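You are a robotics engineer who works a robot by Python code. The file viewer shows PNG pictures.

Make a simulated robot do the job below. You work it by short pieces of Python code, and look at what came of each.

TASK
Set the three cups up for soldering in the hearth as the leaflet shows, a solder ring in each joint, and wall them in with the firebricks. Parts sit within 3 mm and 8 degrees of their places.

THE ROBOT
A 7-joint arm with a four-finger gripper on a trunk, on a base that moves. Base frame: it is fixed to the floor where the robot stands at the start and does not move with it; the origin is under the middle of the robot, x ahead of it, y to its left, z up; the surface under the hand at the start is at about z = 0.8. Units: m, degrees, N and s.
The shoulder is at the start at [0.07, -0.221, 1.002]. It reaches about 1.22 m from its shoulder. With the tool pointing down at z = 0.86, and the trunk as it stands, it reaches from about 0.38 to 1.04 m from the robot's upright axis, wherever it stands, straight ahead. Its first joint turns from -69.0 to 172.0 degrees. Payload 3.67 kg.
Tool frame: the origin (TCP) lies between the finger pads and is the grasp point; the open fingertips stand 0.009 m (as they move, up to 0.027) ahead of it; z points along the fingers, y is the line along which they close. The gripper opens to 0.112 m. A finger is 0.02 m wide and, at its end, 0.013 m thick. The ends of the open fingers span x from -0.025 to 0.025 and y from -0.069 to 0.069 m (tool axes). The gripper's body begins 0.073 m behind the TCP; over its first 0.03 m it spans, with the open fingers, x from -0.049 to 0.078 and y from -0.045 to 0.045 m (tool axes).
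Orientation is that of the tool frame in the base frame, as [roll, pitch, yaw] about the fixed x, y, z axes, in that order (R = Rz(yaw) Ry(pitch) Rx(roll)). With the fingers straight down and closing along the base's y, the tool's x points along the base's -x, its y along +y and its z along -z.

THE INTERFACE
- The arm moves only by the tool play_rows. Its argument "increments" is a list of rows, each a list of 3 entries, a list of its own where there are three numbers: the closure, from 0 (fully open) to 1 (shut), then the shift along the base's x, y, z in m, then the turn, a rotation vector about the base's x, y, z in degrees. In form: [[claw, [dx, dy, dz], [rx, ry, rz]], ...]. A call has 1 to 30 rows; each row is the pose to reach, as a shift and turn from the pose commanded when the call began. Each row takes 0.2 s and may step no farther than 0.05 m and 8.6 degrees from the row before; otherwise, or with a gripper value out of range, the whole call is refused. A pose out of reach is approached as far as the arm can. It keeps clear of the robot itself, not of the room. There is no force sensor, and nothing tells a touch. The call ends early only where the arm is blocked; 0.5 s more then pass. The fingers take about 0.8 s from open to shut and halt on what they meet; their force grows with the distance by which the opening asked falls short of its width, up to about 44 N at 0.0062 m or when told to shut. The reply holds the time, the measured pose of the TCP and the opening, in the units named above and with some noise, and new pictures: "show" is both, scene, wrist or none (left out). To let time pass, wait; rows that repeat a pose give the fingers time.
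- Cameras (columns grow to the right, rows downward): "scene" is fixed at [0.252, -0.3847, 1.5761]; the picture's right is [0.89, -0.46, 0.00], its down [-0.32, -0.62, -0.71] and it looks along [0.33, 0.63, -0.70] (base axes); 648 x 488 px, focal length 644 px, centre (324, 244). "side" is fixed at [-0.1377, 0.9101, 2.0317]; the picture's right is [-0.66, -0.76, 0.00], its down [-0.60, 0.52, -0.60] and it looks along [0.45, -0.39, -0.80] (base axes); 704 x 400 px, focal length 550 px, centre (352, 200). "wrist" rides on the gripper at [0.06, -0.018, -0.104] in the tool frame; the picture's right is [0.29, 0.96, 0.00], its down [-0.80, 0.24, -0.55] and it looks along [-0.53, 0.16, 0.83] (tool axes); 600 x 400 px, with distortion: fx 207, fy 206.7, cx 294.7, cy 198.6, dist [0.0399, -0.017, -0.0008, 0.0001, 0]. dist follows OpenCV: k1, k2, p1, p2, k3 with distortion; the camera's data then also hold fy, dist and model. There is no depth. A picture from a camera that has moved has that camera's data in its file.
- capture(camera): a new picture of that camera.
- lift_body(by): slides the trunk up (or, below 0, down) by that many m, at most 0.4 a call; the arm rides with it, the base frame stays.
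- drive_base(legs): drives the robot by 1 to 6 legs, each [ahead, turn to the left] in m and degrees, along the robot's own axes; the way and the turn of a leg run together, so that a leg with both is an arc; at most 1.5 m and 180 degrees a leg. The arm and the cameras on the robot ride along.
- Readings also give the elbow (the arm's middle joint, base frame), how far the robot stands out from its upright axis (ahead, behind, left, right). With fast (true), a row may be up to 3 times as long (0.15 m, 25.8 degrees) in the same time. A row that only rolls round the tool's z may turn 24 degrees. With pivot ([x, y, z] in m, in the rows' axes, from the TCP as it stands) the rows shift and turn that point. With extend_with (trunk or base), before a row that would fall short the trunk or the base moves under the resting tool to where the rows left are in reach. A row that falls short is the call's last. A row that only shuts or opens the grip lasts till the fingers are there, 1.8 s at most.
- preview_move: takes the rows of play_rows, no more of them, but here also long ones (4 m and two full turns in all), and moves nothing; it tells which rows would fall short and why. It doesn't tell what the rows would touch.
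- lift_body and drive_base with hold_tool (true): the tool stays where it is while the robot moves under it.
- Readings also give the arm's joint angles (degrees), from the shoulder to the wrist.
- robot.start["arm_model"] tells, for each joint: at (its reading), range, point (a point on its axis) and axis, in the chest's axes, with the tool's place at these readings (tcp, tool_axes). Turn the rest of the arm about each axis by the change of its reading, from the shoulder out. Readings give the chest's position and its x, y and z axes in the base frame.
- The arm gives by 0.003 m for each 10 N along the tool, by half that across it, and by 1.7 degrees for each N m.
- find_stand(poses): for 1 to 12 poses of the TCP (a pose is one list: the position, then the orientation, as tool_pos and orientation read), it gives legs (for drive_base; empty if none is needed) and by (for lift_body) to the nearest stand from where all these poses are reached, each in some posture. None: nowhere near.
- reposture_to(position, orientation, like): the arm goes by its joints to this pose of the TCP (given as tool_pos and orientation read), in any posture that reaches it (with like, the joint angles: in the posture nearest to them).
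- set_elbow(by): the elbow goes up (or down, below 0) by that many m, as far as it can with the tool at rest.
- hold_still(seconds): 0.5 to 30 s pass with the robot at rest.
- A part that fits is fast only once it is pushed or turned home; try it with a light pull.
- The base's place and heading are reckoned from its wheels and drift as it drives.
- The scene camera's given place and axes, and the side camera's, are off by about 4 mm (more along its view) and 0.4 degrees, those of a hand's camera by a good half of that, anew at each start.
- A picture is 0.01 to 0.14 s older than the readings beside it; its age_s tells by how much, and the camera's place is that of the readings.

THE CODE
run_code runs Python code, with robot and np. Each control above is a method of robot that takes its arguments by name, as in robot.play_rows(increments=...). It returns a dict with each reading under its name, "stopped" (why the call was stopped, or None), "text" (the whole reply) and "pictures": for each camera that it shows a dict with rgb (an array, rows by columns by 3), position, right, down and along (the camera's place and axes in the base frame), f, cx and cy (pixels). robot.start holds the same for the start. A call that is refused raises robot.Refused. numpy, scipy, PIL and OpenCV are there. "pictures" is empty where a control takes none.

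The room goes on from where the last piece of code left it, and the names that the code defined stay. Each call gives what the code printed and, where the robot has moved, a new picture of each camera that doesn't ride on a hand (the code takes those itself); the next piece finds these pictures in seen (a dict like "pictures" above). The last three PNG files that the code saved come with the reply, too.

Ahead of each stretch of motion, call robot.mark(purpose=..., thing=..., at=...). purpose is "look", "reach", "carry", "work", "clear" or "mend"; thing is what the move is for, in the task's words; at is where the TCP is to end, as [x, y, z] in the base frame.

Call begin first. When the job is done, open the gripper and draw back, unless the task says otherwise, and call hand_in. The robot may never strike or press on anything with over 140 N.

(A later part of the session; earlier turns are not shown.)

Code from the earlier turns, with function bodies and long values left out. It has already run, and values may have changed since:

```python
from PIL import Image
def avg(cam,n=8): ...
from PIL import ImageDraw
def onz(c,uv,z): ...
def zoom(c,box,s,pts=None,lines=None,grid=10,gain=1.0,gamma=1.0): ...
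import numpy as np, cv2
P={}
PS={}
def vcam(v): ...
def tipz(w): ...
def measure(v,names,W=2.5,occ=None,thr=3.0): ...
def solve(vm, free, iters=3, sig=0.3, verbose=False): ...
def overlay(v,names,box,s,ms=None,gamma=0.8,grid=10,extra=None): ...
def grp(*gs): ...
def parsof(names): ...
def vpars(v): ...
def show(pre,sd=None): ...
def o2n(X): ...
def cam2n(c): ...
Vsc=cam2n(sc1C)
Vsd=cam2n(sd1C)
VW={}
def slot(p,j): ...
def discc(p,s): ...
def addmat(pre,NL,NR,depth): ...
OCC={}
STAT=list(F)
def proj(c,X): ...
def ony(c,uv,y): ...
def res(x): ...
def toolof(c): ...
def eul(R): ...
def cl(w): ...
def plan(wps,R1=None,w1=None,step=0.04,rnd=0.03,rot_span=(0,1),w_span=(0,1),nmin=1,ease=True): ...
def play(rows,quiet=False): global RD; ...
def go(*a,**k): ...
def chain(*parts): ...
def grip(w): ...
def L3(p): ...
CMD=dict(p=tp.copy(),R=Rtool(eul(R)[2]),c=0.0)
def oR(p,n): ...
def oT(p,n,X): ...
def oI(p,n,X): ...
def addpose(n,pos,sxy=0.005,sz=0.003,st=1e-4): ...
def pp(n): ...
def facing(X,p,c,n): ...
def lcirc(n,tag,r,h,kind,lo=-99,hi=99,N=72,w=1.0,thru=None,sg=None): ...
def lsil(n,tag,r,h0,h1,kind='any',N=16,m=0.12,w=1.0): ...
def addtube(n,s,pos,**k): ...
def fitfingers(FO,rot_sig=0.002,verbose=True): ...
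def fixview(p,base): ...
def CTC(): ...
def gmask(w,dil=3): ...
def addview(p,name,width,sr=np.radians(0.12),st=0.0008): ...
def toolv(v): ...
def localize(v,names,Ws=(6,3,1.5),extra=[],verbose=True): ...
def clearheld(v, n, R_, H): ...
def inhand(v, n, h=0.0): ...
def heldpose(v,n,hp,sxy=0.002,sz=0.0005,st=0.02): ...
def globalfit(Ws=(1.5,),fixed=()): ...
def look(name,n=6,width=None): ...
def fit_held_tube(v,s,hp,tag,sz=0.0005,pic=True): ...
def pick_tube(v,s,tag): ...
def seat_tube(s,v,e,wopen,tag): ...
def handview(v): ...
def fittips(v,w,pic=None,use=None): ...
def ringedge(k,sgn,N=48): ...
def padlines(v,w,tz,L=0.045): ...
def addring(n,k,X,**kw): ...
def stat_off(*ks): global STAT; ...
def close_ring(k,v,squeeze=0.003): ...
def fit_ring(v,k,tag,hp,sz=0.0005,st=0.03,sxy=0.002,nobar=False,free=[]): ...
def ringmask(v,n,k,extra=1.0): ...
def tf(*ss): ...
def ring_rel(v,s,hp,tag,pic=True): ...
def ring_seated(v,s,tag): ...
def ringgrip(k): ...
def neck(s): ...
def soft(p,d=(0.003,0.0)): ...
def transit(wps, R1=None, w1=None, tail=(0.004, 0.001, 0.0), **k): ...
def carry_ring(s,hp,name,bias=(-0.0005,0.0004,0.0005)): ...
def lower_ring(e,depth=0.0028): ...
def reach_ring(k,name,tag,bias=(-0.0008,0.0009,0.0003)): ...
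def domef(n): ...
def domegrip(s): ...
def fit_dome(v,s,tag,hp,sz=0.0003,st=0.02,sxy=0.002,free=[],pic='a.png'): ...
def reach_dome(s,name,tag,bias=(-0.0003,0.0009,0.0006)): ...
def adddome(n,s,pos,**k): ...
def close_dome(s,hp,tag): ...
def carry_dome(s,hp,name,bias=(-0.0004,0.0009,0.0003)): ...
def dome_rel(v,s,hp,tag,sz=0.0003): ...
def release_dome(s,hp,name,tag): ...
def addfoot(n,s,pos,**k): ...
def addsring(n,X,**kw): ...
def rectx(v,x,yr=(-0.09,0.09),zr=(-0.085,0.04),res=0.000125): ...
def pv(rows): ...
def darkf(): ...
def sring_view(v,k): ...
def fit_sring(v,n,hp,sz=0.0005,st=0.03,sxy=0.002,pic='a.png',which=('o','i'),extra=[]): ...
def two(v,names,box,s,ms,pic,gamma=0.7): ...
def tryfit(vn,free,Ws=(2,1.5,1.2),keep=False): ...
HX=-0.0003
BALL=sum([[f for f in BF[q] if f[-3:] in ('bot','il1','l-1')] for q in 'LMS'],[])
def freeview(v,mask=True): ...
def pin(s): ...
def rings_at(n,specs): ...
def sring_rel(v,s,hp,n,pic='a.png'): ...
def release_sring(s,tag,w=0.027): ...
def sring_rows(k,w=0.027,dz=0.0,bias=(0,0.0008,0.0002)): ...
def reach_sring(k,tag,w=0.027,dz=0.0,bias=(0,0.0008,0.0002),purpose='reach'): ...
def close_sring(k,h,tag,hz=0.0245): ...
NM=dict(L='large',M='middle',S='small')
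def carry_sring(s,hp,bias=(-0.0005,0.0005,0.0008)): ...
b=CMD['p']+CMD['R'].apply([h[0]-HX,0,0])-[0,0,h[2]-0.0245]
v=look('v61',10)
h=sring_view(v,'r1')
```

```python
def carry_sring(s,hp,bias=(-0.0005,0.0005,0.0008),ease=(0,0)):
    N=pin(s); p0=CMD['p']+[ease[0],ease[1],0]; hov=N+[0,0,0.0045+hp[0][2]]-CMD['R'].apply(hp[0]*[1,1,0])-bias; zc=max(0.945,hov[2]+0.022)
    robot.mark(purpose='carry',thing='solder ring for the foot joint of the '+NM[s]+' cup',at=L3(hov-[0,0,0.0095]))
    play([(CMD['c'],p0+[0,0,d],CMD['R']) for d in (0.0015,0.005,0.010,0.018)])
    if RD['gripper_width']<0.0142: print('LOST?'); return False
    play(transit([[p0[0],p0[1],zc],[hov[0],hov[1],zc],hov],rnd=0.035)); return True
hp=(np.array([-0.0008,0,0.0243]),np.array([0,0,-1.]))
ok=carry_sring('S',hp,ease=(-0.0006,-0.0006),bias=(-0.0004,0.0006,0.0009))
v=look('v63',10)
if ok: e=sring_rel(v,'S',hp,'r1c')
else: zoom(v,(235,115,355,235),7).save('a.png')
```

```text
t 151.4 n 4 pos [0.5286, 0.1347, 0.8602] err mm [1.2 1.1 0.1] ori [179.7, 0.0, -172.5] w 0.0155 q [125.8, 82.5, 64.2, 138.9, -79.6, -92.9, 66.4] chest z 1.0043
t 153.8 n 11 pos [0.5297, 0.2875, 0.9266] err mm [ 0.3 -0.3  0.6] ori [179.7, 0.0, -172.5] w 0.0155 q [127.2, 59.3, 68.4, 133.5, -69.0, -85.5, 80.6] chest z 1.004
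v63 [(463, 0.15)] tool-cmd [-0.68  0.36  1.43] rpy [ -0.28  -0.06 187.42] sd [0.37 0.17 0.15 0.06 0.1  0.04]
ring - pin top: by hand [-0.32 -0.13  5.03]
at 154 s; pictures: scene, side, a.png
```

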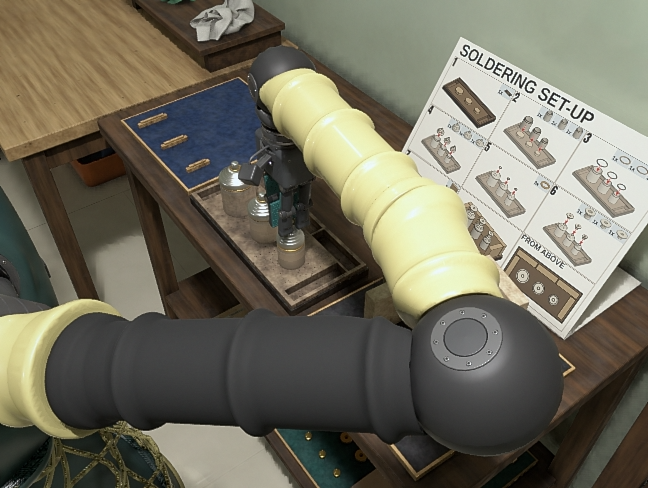

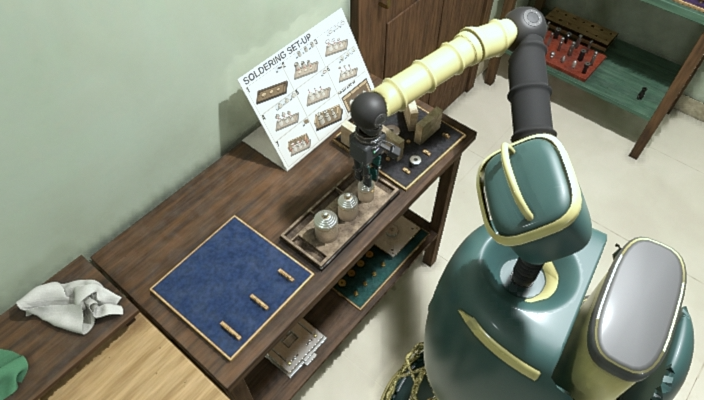

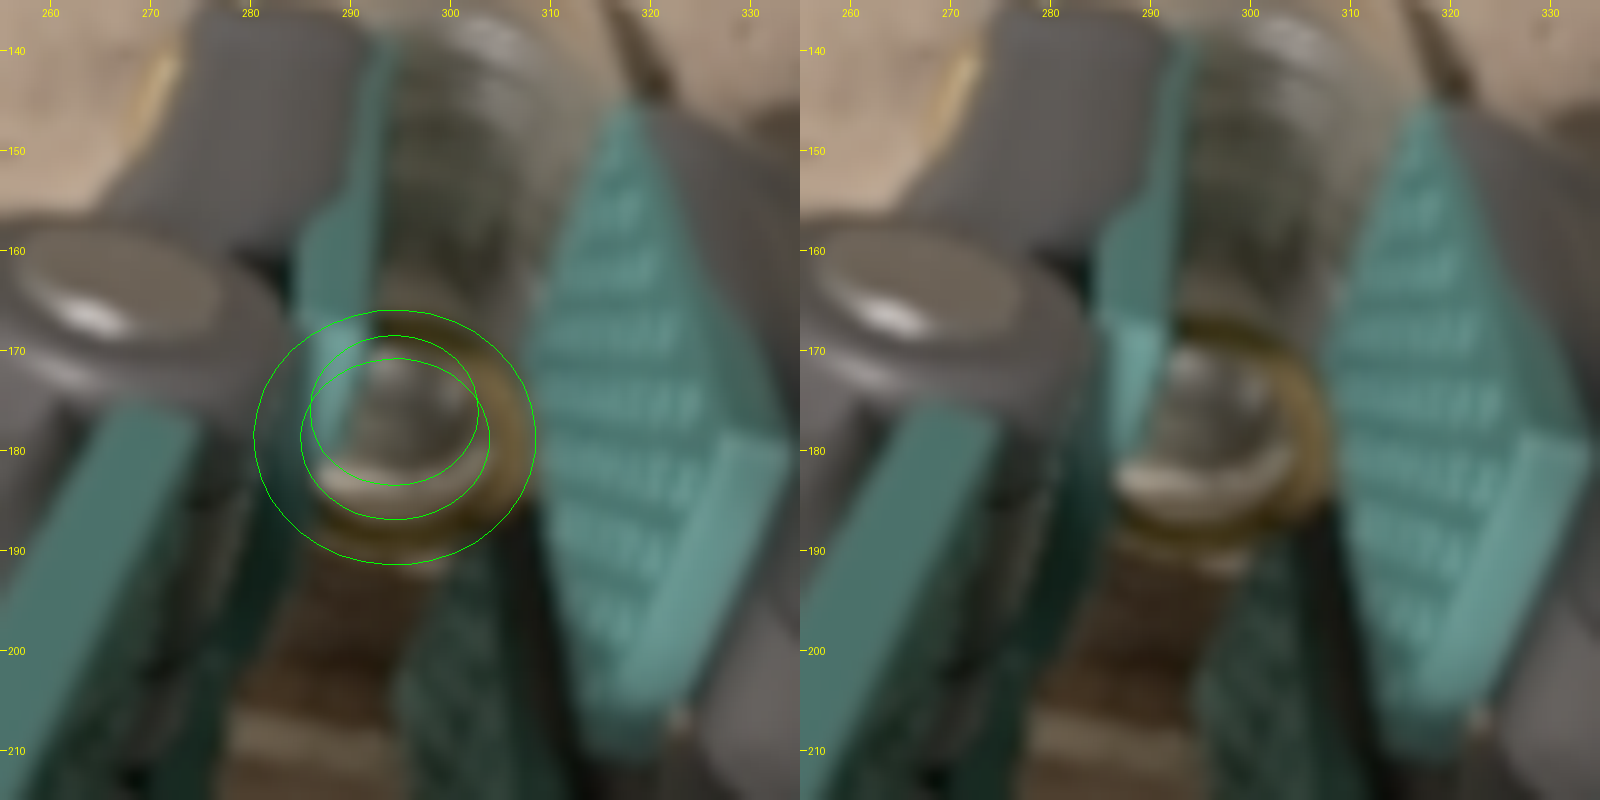

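```python
lower_ring(e,0.0042)
v=look('v64',10); e=sring_rel(v,'S',hp,'r1d')
```

```text
t 154.9 n 3 pos [0.53, 0.2885, 0.9175] err mm [0.3 0.6 1.1] ori [179.8, 0.0, -172.6] w 0.0155 q [126.3, 59.4, 68.4, 133.8, -70.0, -85.1, 80.8] chest z 1.0021
v64 [(445, 0.13)] tool-cmd [ 0.04 -0.15  1.66] rpy [ -0.23  -0.02 187.39] sd [0.35 0.17 0.15 0.06 0.09 0.03]
ring - pin top: by hand [ 0.74 -0.52 -4.27]
at 155 s; pictures: scene, side, a.png
```

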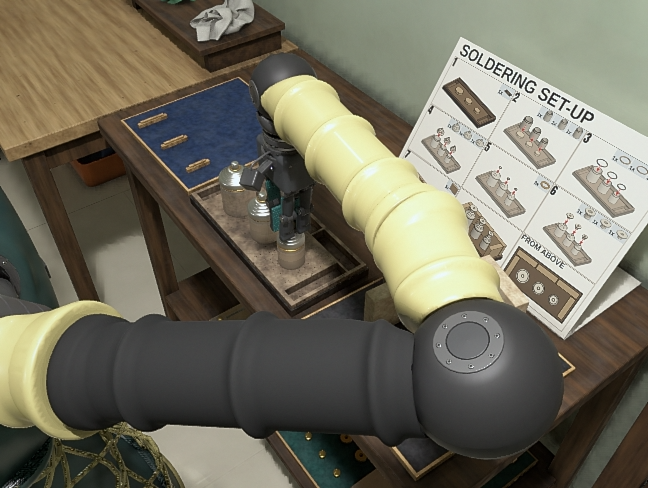

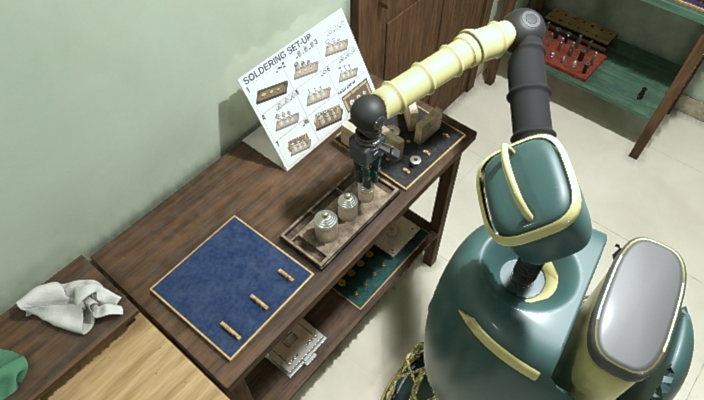

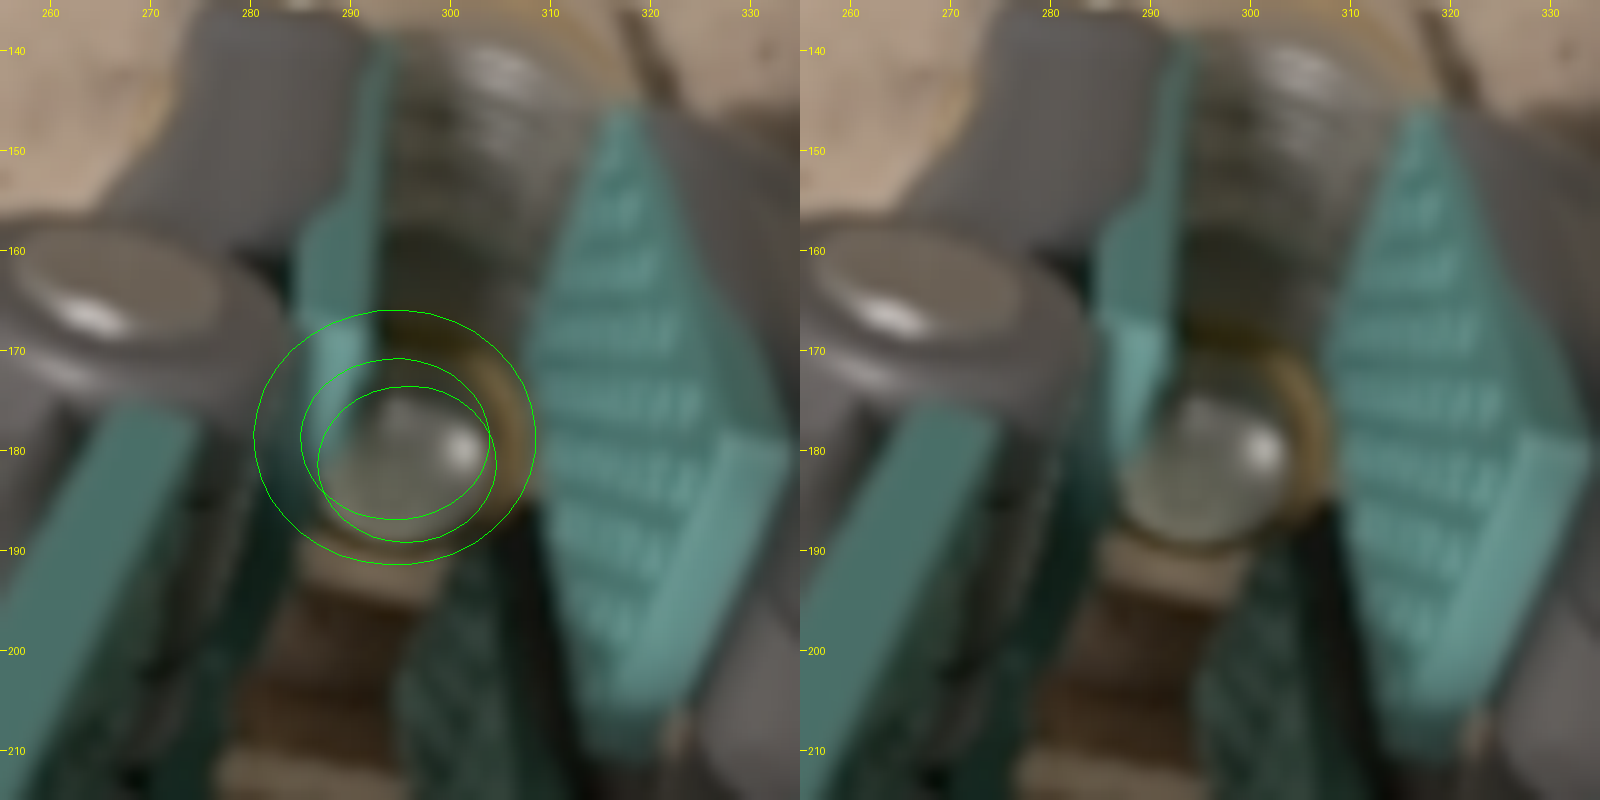

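```python
v=release_sring('S','v65',w=0.040)
vv_=VW['v60']; c,_=vcam(vv_)
for uv in [(168.5,204),(274,227.5)]:
    print([onz(c,uv,z).round(4) for z in (0.8083,0.812,0.815)])
c,_=vcam(VW['v61'])
for uv in [(156,218.5),(271,242)]:
    print([onz(c,uv,z).round(4) for z in (0.8083,0.812,0.815)])
zoom(VW['v0'],(180,90,420,330),5).save('b.png')
zoom(Vsc,(290,215,580,480),4,grid=0,gamma=0.7).save('c.png')
```

```text
t 155.9 n 1 pos [0.5304, 0.2864, 0.9173] err mm [ 0.7 -1.5  0.9] ori [179.7, 0.0, -172.5] w 0.0398 q [126.3, 59.5, 68.3, 133.9, -70.0, -85.1, 80.8] chest z 1.0021
v65 [(491, 0.17)] tool-cmd [-0.5  -0.26  1.25] rpy [ -0.26  -0.02 187.41] sd [0.34 0.17 0.16 0.06 0.08 0.03]
[array([[0.6115, 0.0479, 0.8083]]), array([[0.608 , 0.0493, 0.812 ]]), array([[0.6052, 0.0505, 0.815 ]])]
[array([[0.6   , 0.145 , 0.8083]]), array([[0.5968, 0.144 , 0.812 ]]), array([[0.5942, 0.1433, 0.815 ]])]
[array([[0.6126, 0.0474, 0.8083]]), array([[0.6086, 0.049 , 0.812 ]]), array([[0.6053, 0.0503, 0.815 ]])]
[array([[0.6006, 0.1439, 0.8083]]), array([[0.5969, 0.1429, 0.812 ]]), array([[0.5939, 0.1421, 0.815 ]])]
at 156 s; pictures: scene, side, a.png, b.png, c.png
```

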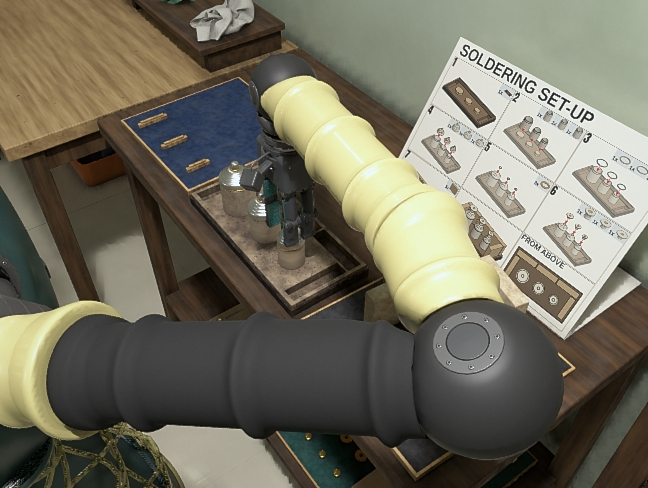

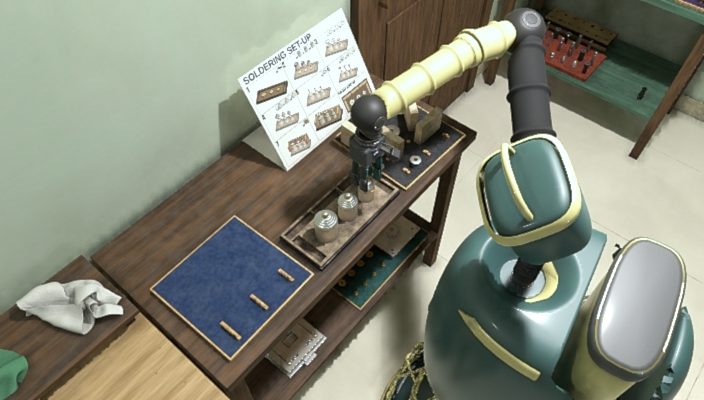

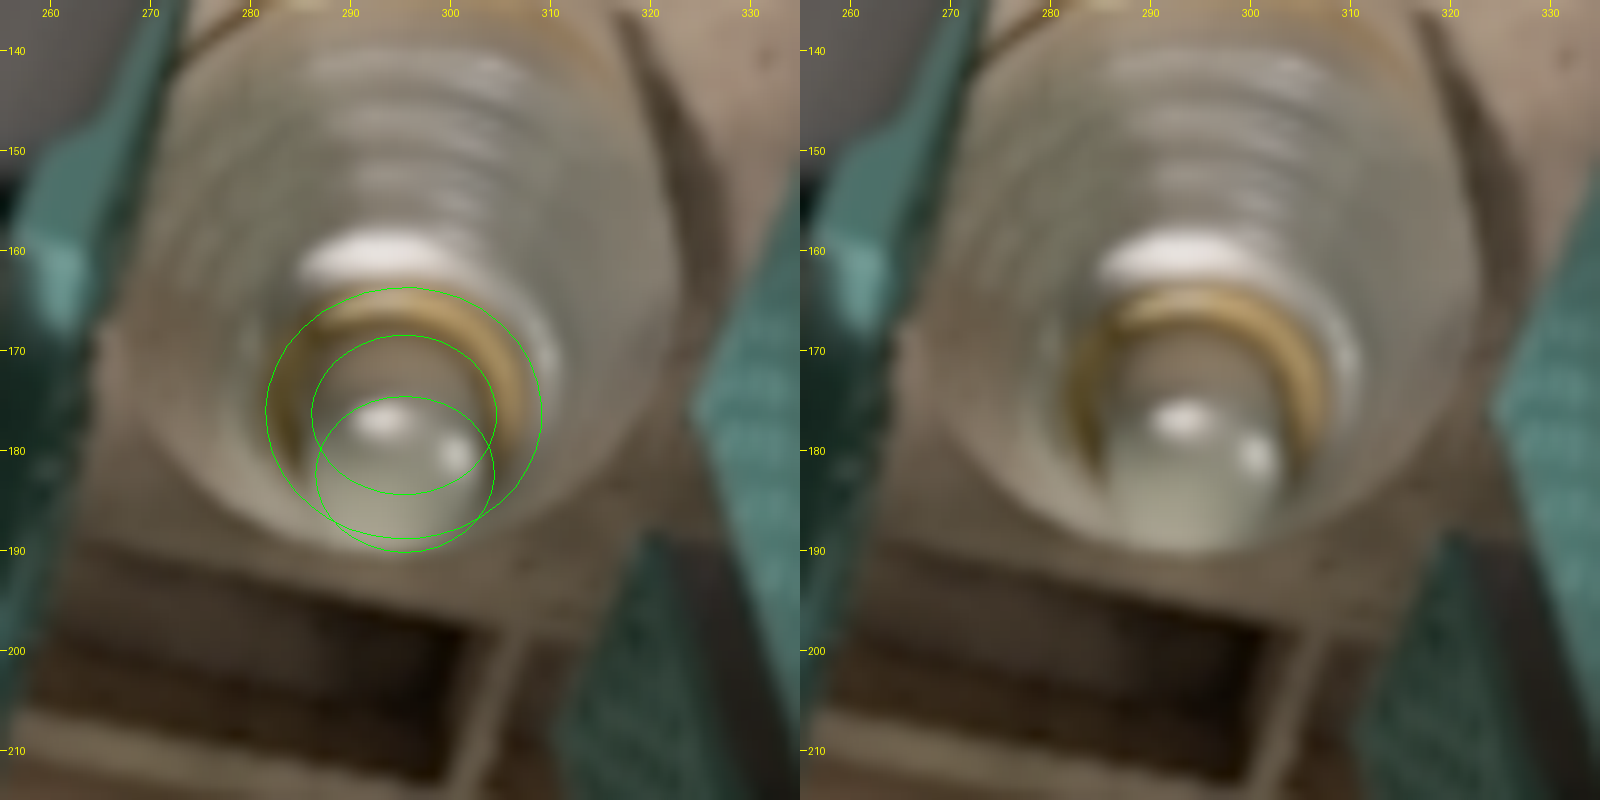

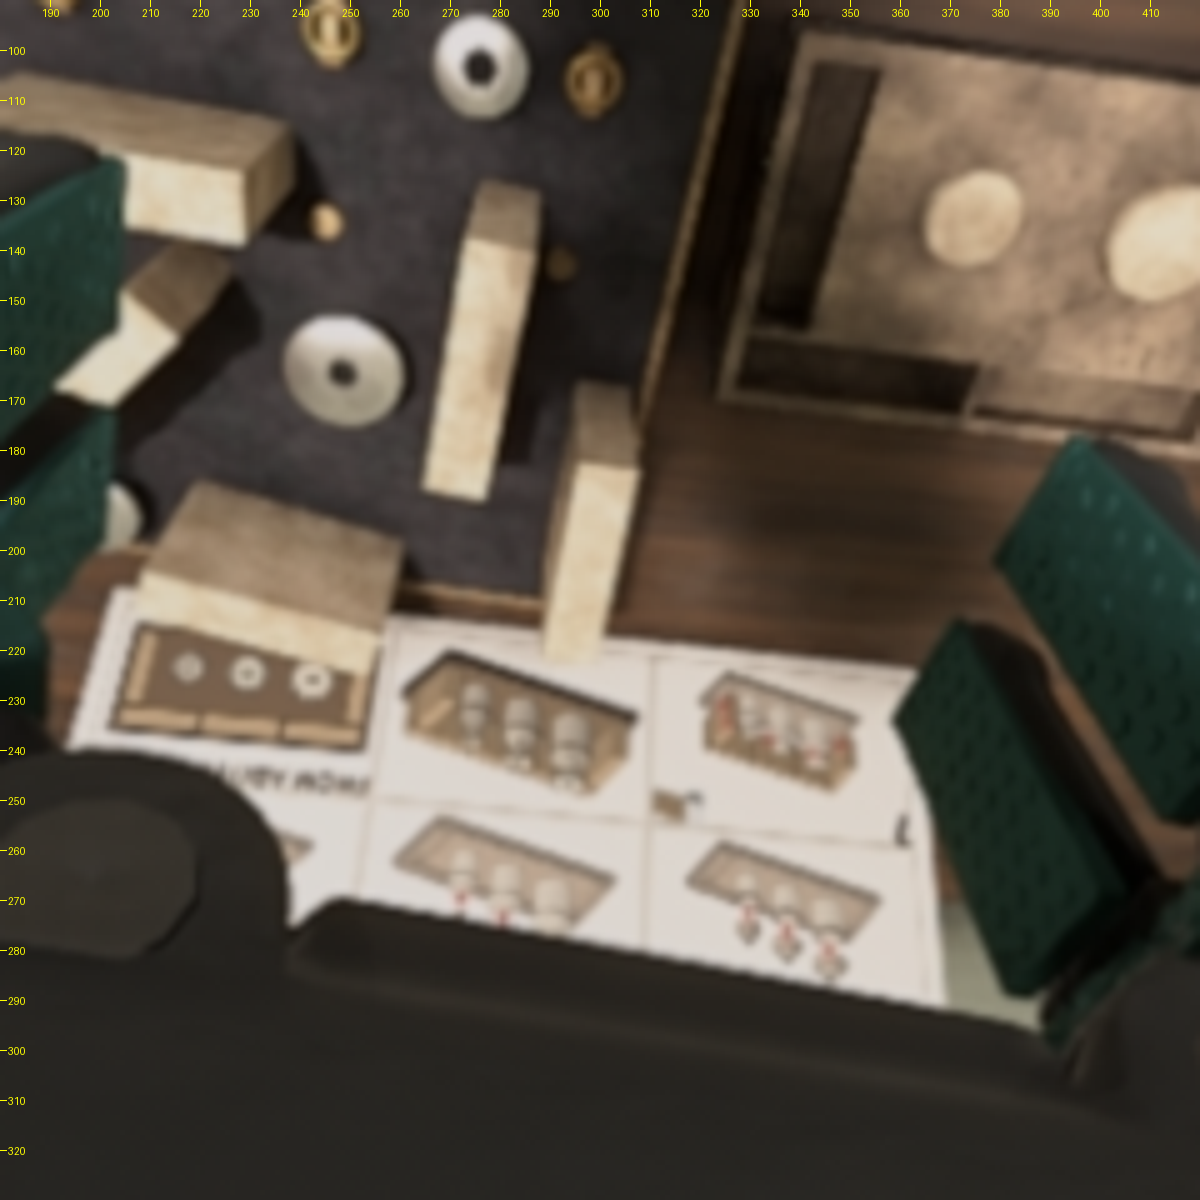

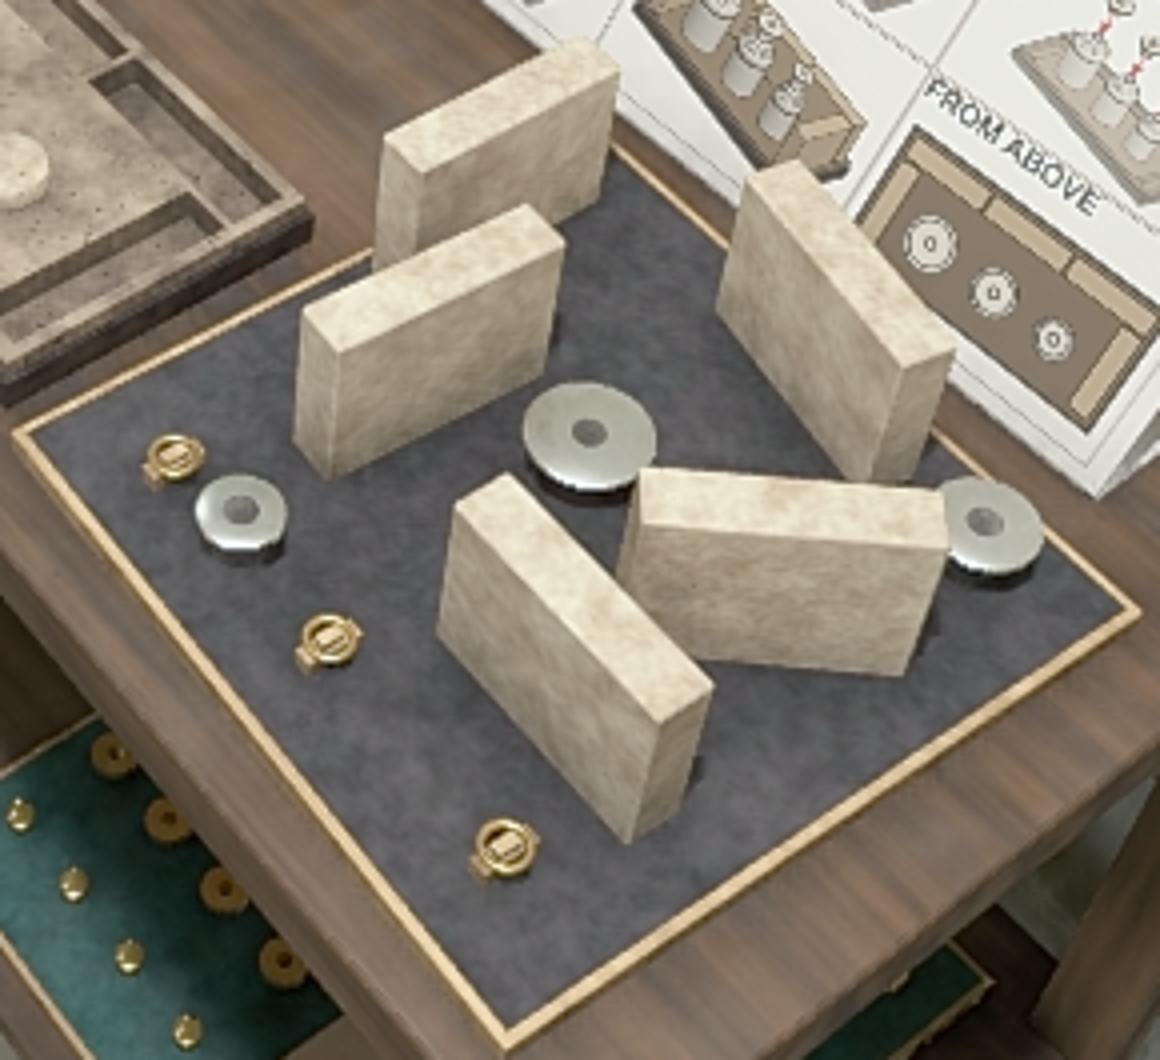

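```python
psd=avg('side',12); vsd=fixview(psd,Vsd); ps=avg('scene',12); vs=fixview(ps,Vsc)
for t in ('v51','v54','v57','v58','v59','v63','v64','v65'):
    localize(VW[t],STAT,(1.5,1.2))
def show_dome(n,tags,pic,s=6,half=42):
    ims=[]
    for t in tags:
        v_=VW[t]; c,_=vcam(v_); u,w_=proj(c,oT(P,n,np.array([[0,0,0.018]])))[0]; box=(int(u)-half,int(w_)-half,int(u)+half,int(w_)+half)
        ims.append(overlay(v_,domef(n),box,s,measure(fv(v_),domef(n),1.2)))
    im=Image.new('RGB',(ims[0].width*len(ims),ims[0].height))
    for i,a in enumerate(ims): im.paste(a,(i*a.width,0))
    im.save(pic)
def fv(v_):
    w=dict(v_); w['occ']={}; w['mask']=gmask(v_['width'],1); return w
TAGS=dict(L=['v51','v54','v57','v59'],M=['v59','v63','v65'],S=['v65'])
for s in 'LMS':
    n='D'+s+'1'; print(s,np.round([P[q]*1000 for q in pp(n)],2))
    for t in TAGS[s]:
        out,vm=tryfit([(fv(VW[t]),domef(n))],pp(n)[:2])
        out,vm=tryfit([(fv(VW[t]),[f for f in domef(n) if 'pin' in f or 'top' in f])],pp(n)[:2])
show_dome('DL1',['v51','v57','v59'],'a.png'); show_dome('DM1',['v59','v63','v65'],'b.png'); show_dome('DS1',['v65','v57','v59'],'c.png')
```

```text
v51 [(335, 0.08)] tool-cmd [ 0.04  0.86 -0.15] rpy [ -0.05   0.02 187.53] sd [0.5  0.22 0.16 0.09 0.12 0.04]
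v54 [(359, 0.08)] tool-cmd [-1.48  0.27  1.41] rpy [  0.07  -0.03 187.28] sd [0.37 0.18 0.18 0.08 0.1  0.04]
v57 [(363, 0.08)] tool-cmd [-0.32  0.75  1.07] rpy [ -0.22  -0.13 187.41] sd [0.37 0.18 0.18 0.08 0.1  0.04]
v58 [(349, 0.08)] tool-cmd [-0.74  0.25  1.35] rpy [ -0.22  -0.12 187.4 ] sd [0.34 0.17 0.18 0.08 0.09 0.04]
v59 [(354, 0.09)] tool-cmd [-1.45  0.53  0.5 ] rpy [ -0.24  -0.02 187.41] sd [0.34 0.17 0.18 0.08 0.09 0.04]
v63 [(395, 0.13)] tool-cmd [-0.64  0.35  1.44] rpy [ -0.28  -0.08 187.42] sd [0.38 0.17 0.15 0.06 0.11 0.04]
v64 [(376, 0.1)] tool-cmd [ 0.08 -0.15  1.67] rpy [ -0.23  -0.03 187.39] sd [0.36 0.17 0.16 0.06 0.1  0.03]
v65 [(384, 0.13)] tool-cmd [-0.42 -0.34  1.21] rpy [ -0.27  -0.03 187.41] sd [0.37 0.17 0.16 0.06 0.1  0.03]
L [502.31 449.29 879.47  -7.93   1.89]
[(40, 0.29)] {'DL1_x': (np.float64(502.03), np.float64(0.09)), 'DL1_y': (np.float64(448.75), np.float64(0.16))}
[(18, 0.25)] {'DL1_x': (np.float64(502.08), np.float64(0.25)), 'DL1_y': (np.float64(449.23), np.float64(0.26))}
[(58, 0.19)] {'DL1_x': (np.float64(501.84), np.float64(0.08)), 'DL1_y': (np.float64(448.39), np.float64(0.06))}
[(22, 0.08)] {'DL1_x': (np.float64(501.98), np.float64(0.16)), 'DL1_y': (np.float64(448.38), np.float64(0.2))}
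[(55, 0.18)] {'DL1_x': (np.float64(501.79), np.float64(0.08)), 'DL1_y': (np.float64(448.27), np.float64(0.06))}
[(20, 0.1)] {'DL1_x': (np.float64(501.94), np.float64(0.17)), 'DL1_y': (np.float64(448.29), np.float64(0.2))}
[(48, 0.2)] {'DL1_x': (np.float64(501.68), np.float64(0.07)), 'DL1_y': (np.float64(448.03), np.float64(0.06))}
[(13, 0.3)] {'DL1_x': (np.float64(501.79), np.float64(0.25)), 'DL1_y': (np.float64(449.32), np.float64(0.22))}
M [515.8  363.97 871.18  -1.93   2.  ]
[(37, 0.29)] {'DM1_x': (np.float64(515.62), np.float64(0.1)), 'DM1_y': (np.float64(363.85), np.float64(0.14))}
[(23, 0.41)] {'DM1_x': (np.float64(516.45), np.float64(0.45)), 'DM1_y': (np.float64(363.91), np.float64(0.24))}
[(39, 0.27)] {'DM1_x': (np.float64(515.7), np.float64(0.1)), 'DM1_y': (np.float64(364.28), np.float64(0.08))}
[(8, 0.21)] {'DM1_x': (np.float64(515.56), np.float64(0.35)), 'DM1_y': (np.float64(363.95), np.float64(0.44))}
[(32, 0.2)] {'DM1_x': (np.float64(515.77), np.float64(0.09)), 'DM1_y': (np.float64(364.11), np.float64(0.09))}
[(8, 0.21)] {'DM1_x': (np.float64(515.47), np.float64(0.33)), 'DM1_y': (np.float64(363.69), np.float64(0.47))}
S [529.69 288.45 863.08  -0.48   1.61]
[(81, 0.16)] {'DS1_x': (np.float64(530.0), np.float64(0.06)), 'DS1_y': (np.float64(287.63), np.float64(0.07))}
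[(27, 0.23)] {'DS1_x': (np.float64(530.33), np.float64(0.19)), 'DS1_y': (np.float64(287.3), np.float64(0.15))}
at 156 s; pictures: a.png, b.png, c.png
```

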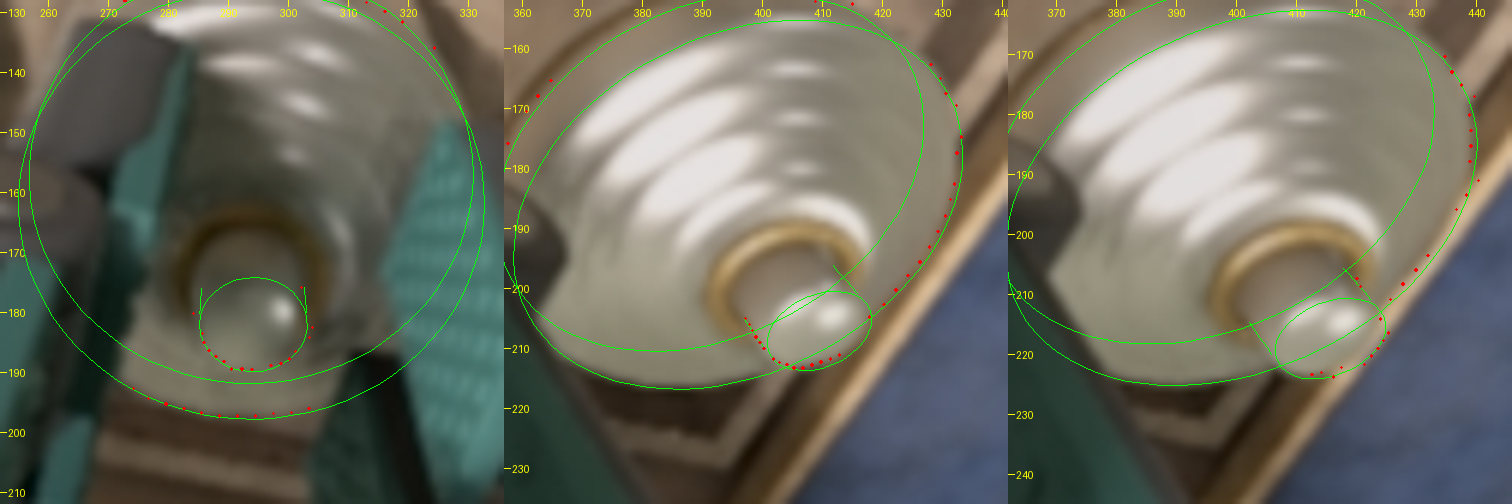

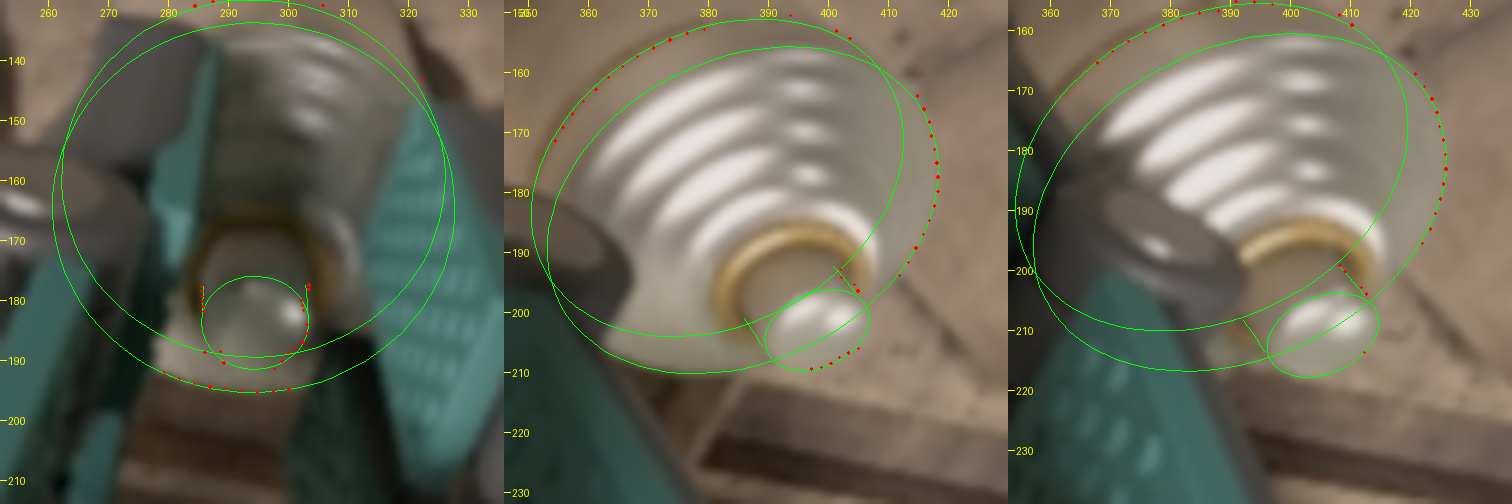

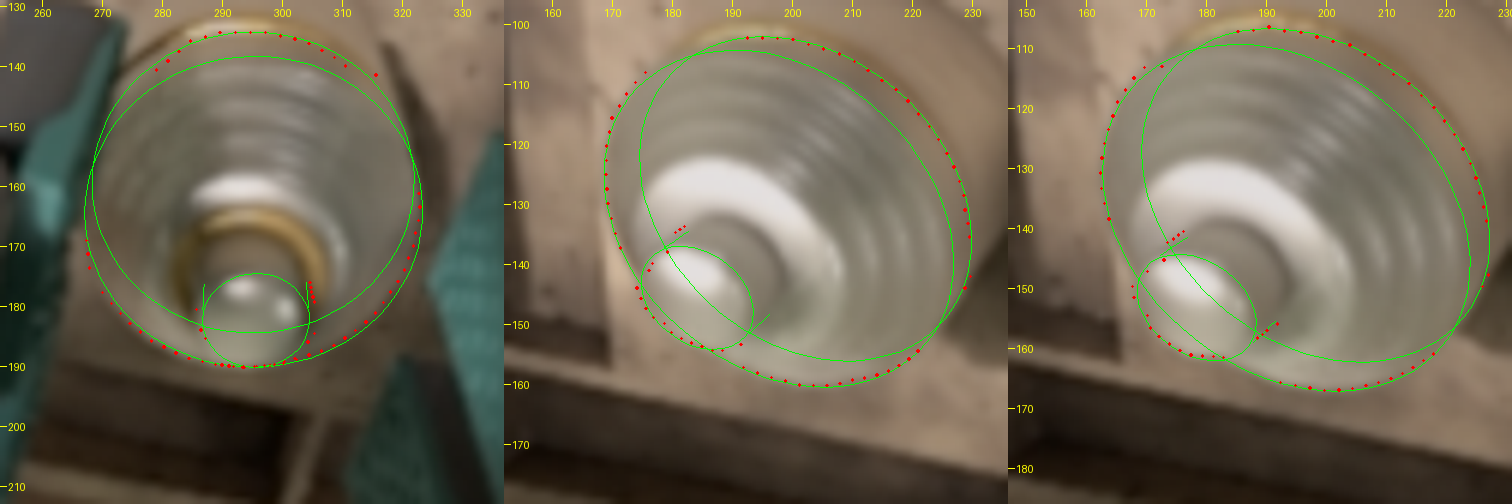

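```python
TAGS=dict(L=['v51','v54','v57','v59','v63','v65'],M=['v59','v63','v65'],S=['v65'])
for s in 'LMS':
    n='D'+s+'1'; old=pin(s)
    vn=[(fv(VW[t]),domef(n)) for t in TAGS[s]]
    for q in ('_ax','_ay'): PS[n+q]=(0.0,0.006)
    for q in ('_x','_y'): PS[n+q]=(P[n+q],0.002)
    PS[n+'_z']=(P[n+'_z'],0.0003)
    for W in (2,1.2):
        vm=[(v_,measure(v_,f,W)) for v_,f in vn]; sd,stats=solve(vm,pp(n))
    print(s,stats,np.round([P[q]*1000 for q in pp(n)],2),'pin',(pin(s)*1000).round(2),'moved',((pin(s)-old)*1000).round(2))
    n='T'+s+'1'; print('  tube',np.round([P[q]*1000 for q in pp(n)],2),'boss',np.round(np.array(discc(P,s))*1000,2))
    tags=dict(L=['v54','v57','v59'],M=['v51','v63','v65'],S=['v65','v64'])[s]
    tryfit([(VW[t],[f for f in BALL if f[1]==s]) for t in tags],pp(n)[:2])
print([ (k,round(P[k],4)) for k in P if k[:2] in('B_','B1','B2','B3','B4','B5','fL','fM','fS')])
print(OCC['B4'],OCC['fM'])
```

```text
L [(41, 0.29), (56, 0.19), (56, 0.22), (45, 0.35), (69, 0.41), (66, 0.32)] [501.94 448.05 879.89 -12.75  -1.24] pin [501.89 448.49 914.87] moved [-0.48 -1.08  0.42]
  tube [501.85 448.41 820.24   0.     0.  ] boss [502.09 447.46 829.12]
[(24, 0.35), (24, 0.19), (19, 0.28)] {'TL1_x': (np.float64(502.15), np.float64(0.1)), 'TL1_y': (np.float64(447.14), np.float64(0.25))}
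M [(30, 0.45), (37, 0.18), (32, 0.23)] [515.73 364.32 870.96  -3.71   1.03] pin [515.77 364.45 905.95] moved [-0.1   0.41 -0.23]
  tube [515.84 364.27 820.24   0.01  -0.  ] boss [516.23 363.94 829.12]
[(47, 0.17), (23, 0.41), (27, 0.32)] {'TM1_x': (np.float64(515.97), np.float64(0.1)), 'TM1_y': (np.float64(364.21), np.float64(0.1))}
S [(79, 0.14)] [529.95 287.64 863.17   0.99   3.06] pin [530.06 287.61 898.16] moved [ 0.32 -0.86  0.08]
  tube [529.1  287.62 820.25  -0.01  -0.  ] boss [529.09 288.03 829.12]
[(34, 0.15), (30, 0.15)] {'TS1_x': (np.float64(528.5), np.float64(0.1)), 'TS1_y': (np.float64(287.29), np.float64(0.13))}
[('B_l', np.float64(0.05)), ('B_w', np.float64(0.0119)), ('B_z', np.float64(0.8837)), ('B1_x', np.float64(0.6924)), ('B1_y', np.float64(0.1845)), ('B1_th', np.float64(0.1438)), ('B2_x', np.float64(0.6233)), ('B2_y', np.float64(0.1199)), ('B2_th', np.float64(0.0894)), ('B3_x', np.float64(0.7601)), ('B3_y', np.float64(0.0609)), ('B3_th', np.float64(1.5204)), ('B4_x', np.float64(0.6756)), ('B4_y', np.float64(-0.0194)), ('B4_th', np.float64(-0.5653)), ('B5_x', np.float64(0.5946)), ('B5_y', np.float64(-0.0167)), ('B5_th', np.float64(1.706)), ('fL_x', np.float64(0.6628)), ('fL_y', np.float64(0.0689)), ('fL_z', np.float64(0.8084)), ('fL_ax', np.float64(-0.0)), ('fL_ay', np.float64(0.0)), ('fM_x', np.float64(0.7654)), ('fM_y', np.float64(-0.0264)), ('fM_z', np.float64(0.8084)), ('fM_ax', np.float64(-0.0)), ('fM_ay', np.float64(0.0)), ('fS_x', np.float64(0.533)), ('fS_y', np.float64(0.0946)), ('fS_z', np.float64(0.8084)), ('fS_ax', np.float64(0.0)), ('fS_ay', np.float64(0.0))]
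('box', 0.6801663051336572, -0.01471357749353902, -0.5540567865040956, 0.053, 0.015, 0.808, 0.886) ('cyl', np.float64(0.7654310723342775), np.float64(-0.026352096573009725), np.float64(0.02159611358959554), 0.826, 0.832)
at 156 s; pictures: none, as the robot has not moved
```

```python
def boxl(x0,x1,y0,y1,z0,z1):
    V=np.array([(x,y,z) for x in (x0,x1) for y in (y0,y1) for z in (z0,z1)]); E=[(0,1),(2,3),(4,5),(6,7),(0,2),(1,3),(4,6),(5,7),(0,4),(1,5),(2,6),(3,7)]
    return [V[list(e)] for e in E]
def gwire(w):
    t=tipz(w); L=[]
    for sy in (-1,1):
        for sx in (-1,1):
            L+=boxl(sx*0.005,sx*0.025,sy*w/2,sy*(w/2+0.013),t-0.04,t)
            for x in (0.003,0.027):
                a=np.linspace(0,2*np.pi,17); L.append(np.c_[np.full(17,sx*x),sy*(w/2+0.0135+0.0075*np.cos(a)),t-0.047+0.0075*np.sin(a)])
    L+=boxl(-0.049,0.078,-0.045,0.045,-0.103,-0.073)
    return L
t,R=toolv(VW['v65']); c,_=vcam(vs); ps=avg('scene',20); vs['rgb']=ps['rgb']
box=(235,125,345,265)
a=zoom(vs,box,7,gamma=0.55); d=ImageDraw.Draw(a)
for Lx in gwire(0.0398):
    uv=proj(c,t+Lx@R.T); d.line([((u-box[0])*7,(w_-box[1])*7) for u,w_ in uv],fill=(255,0,0))
b=zoom(vs,box,7,gamma=0.55); im=Image.new('RGB',(a.width*2,a.height)); im.paste(a,(0,0)); im.paste(b,(a.width,0)); im.save('a.png')
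v=VW['v65']; c,_=vcam(v); box=(150,100,450,320); a=zoom(v,box,5,gamma=0.7); d=ImageDraw.Draw(a)
for Lx in gwire(0.0398)[:-12]:
    uv=proj(c,t+Lx@R.T); d.line([((u-box[0])*5,(w_-box[1])*5) for u,w_ in uv],fill=(255,0,0))
a.save('b.png')
```

```text
at 156 s; pictures: a.png, b.png
```

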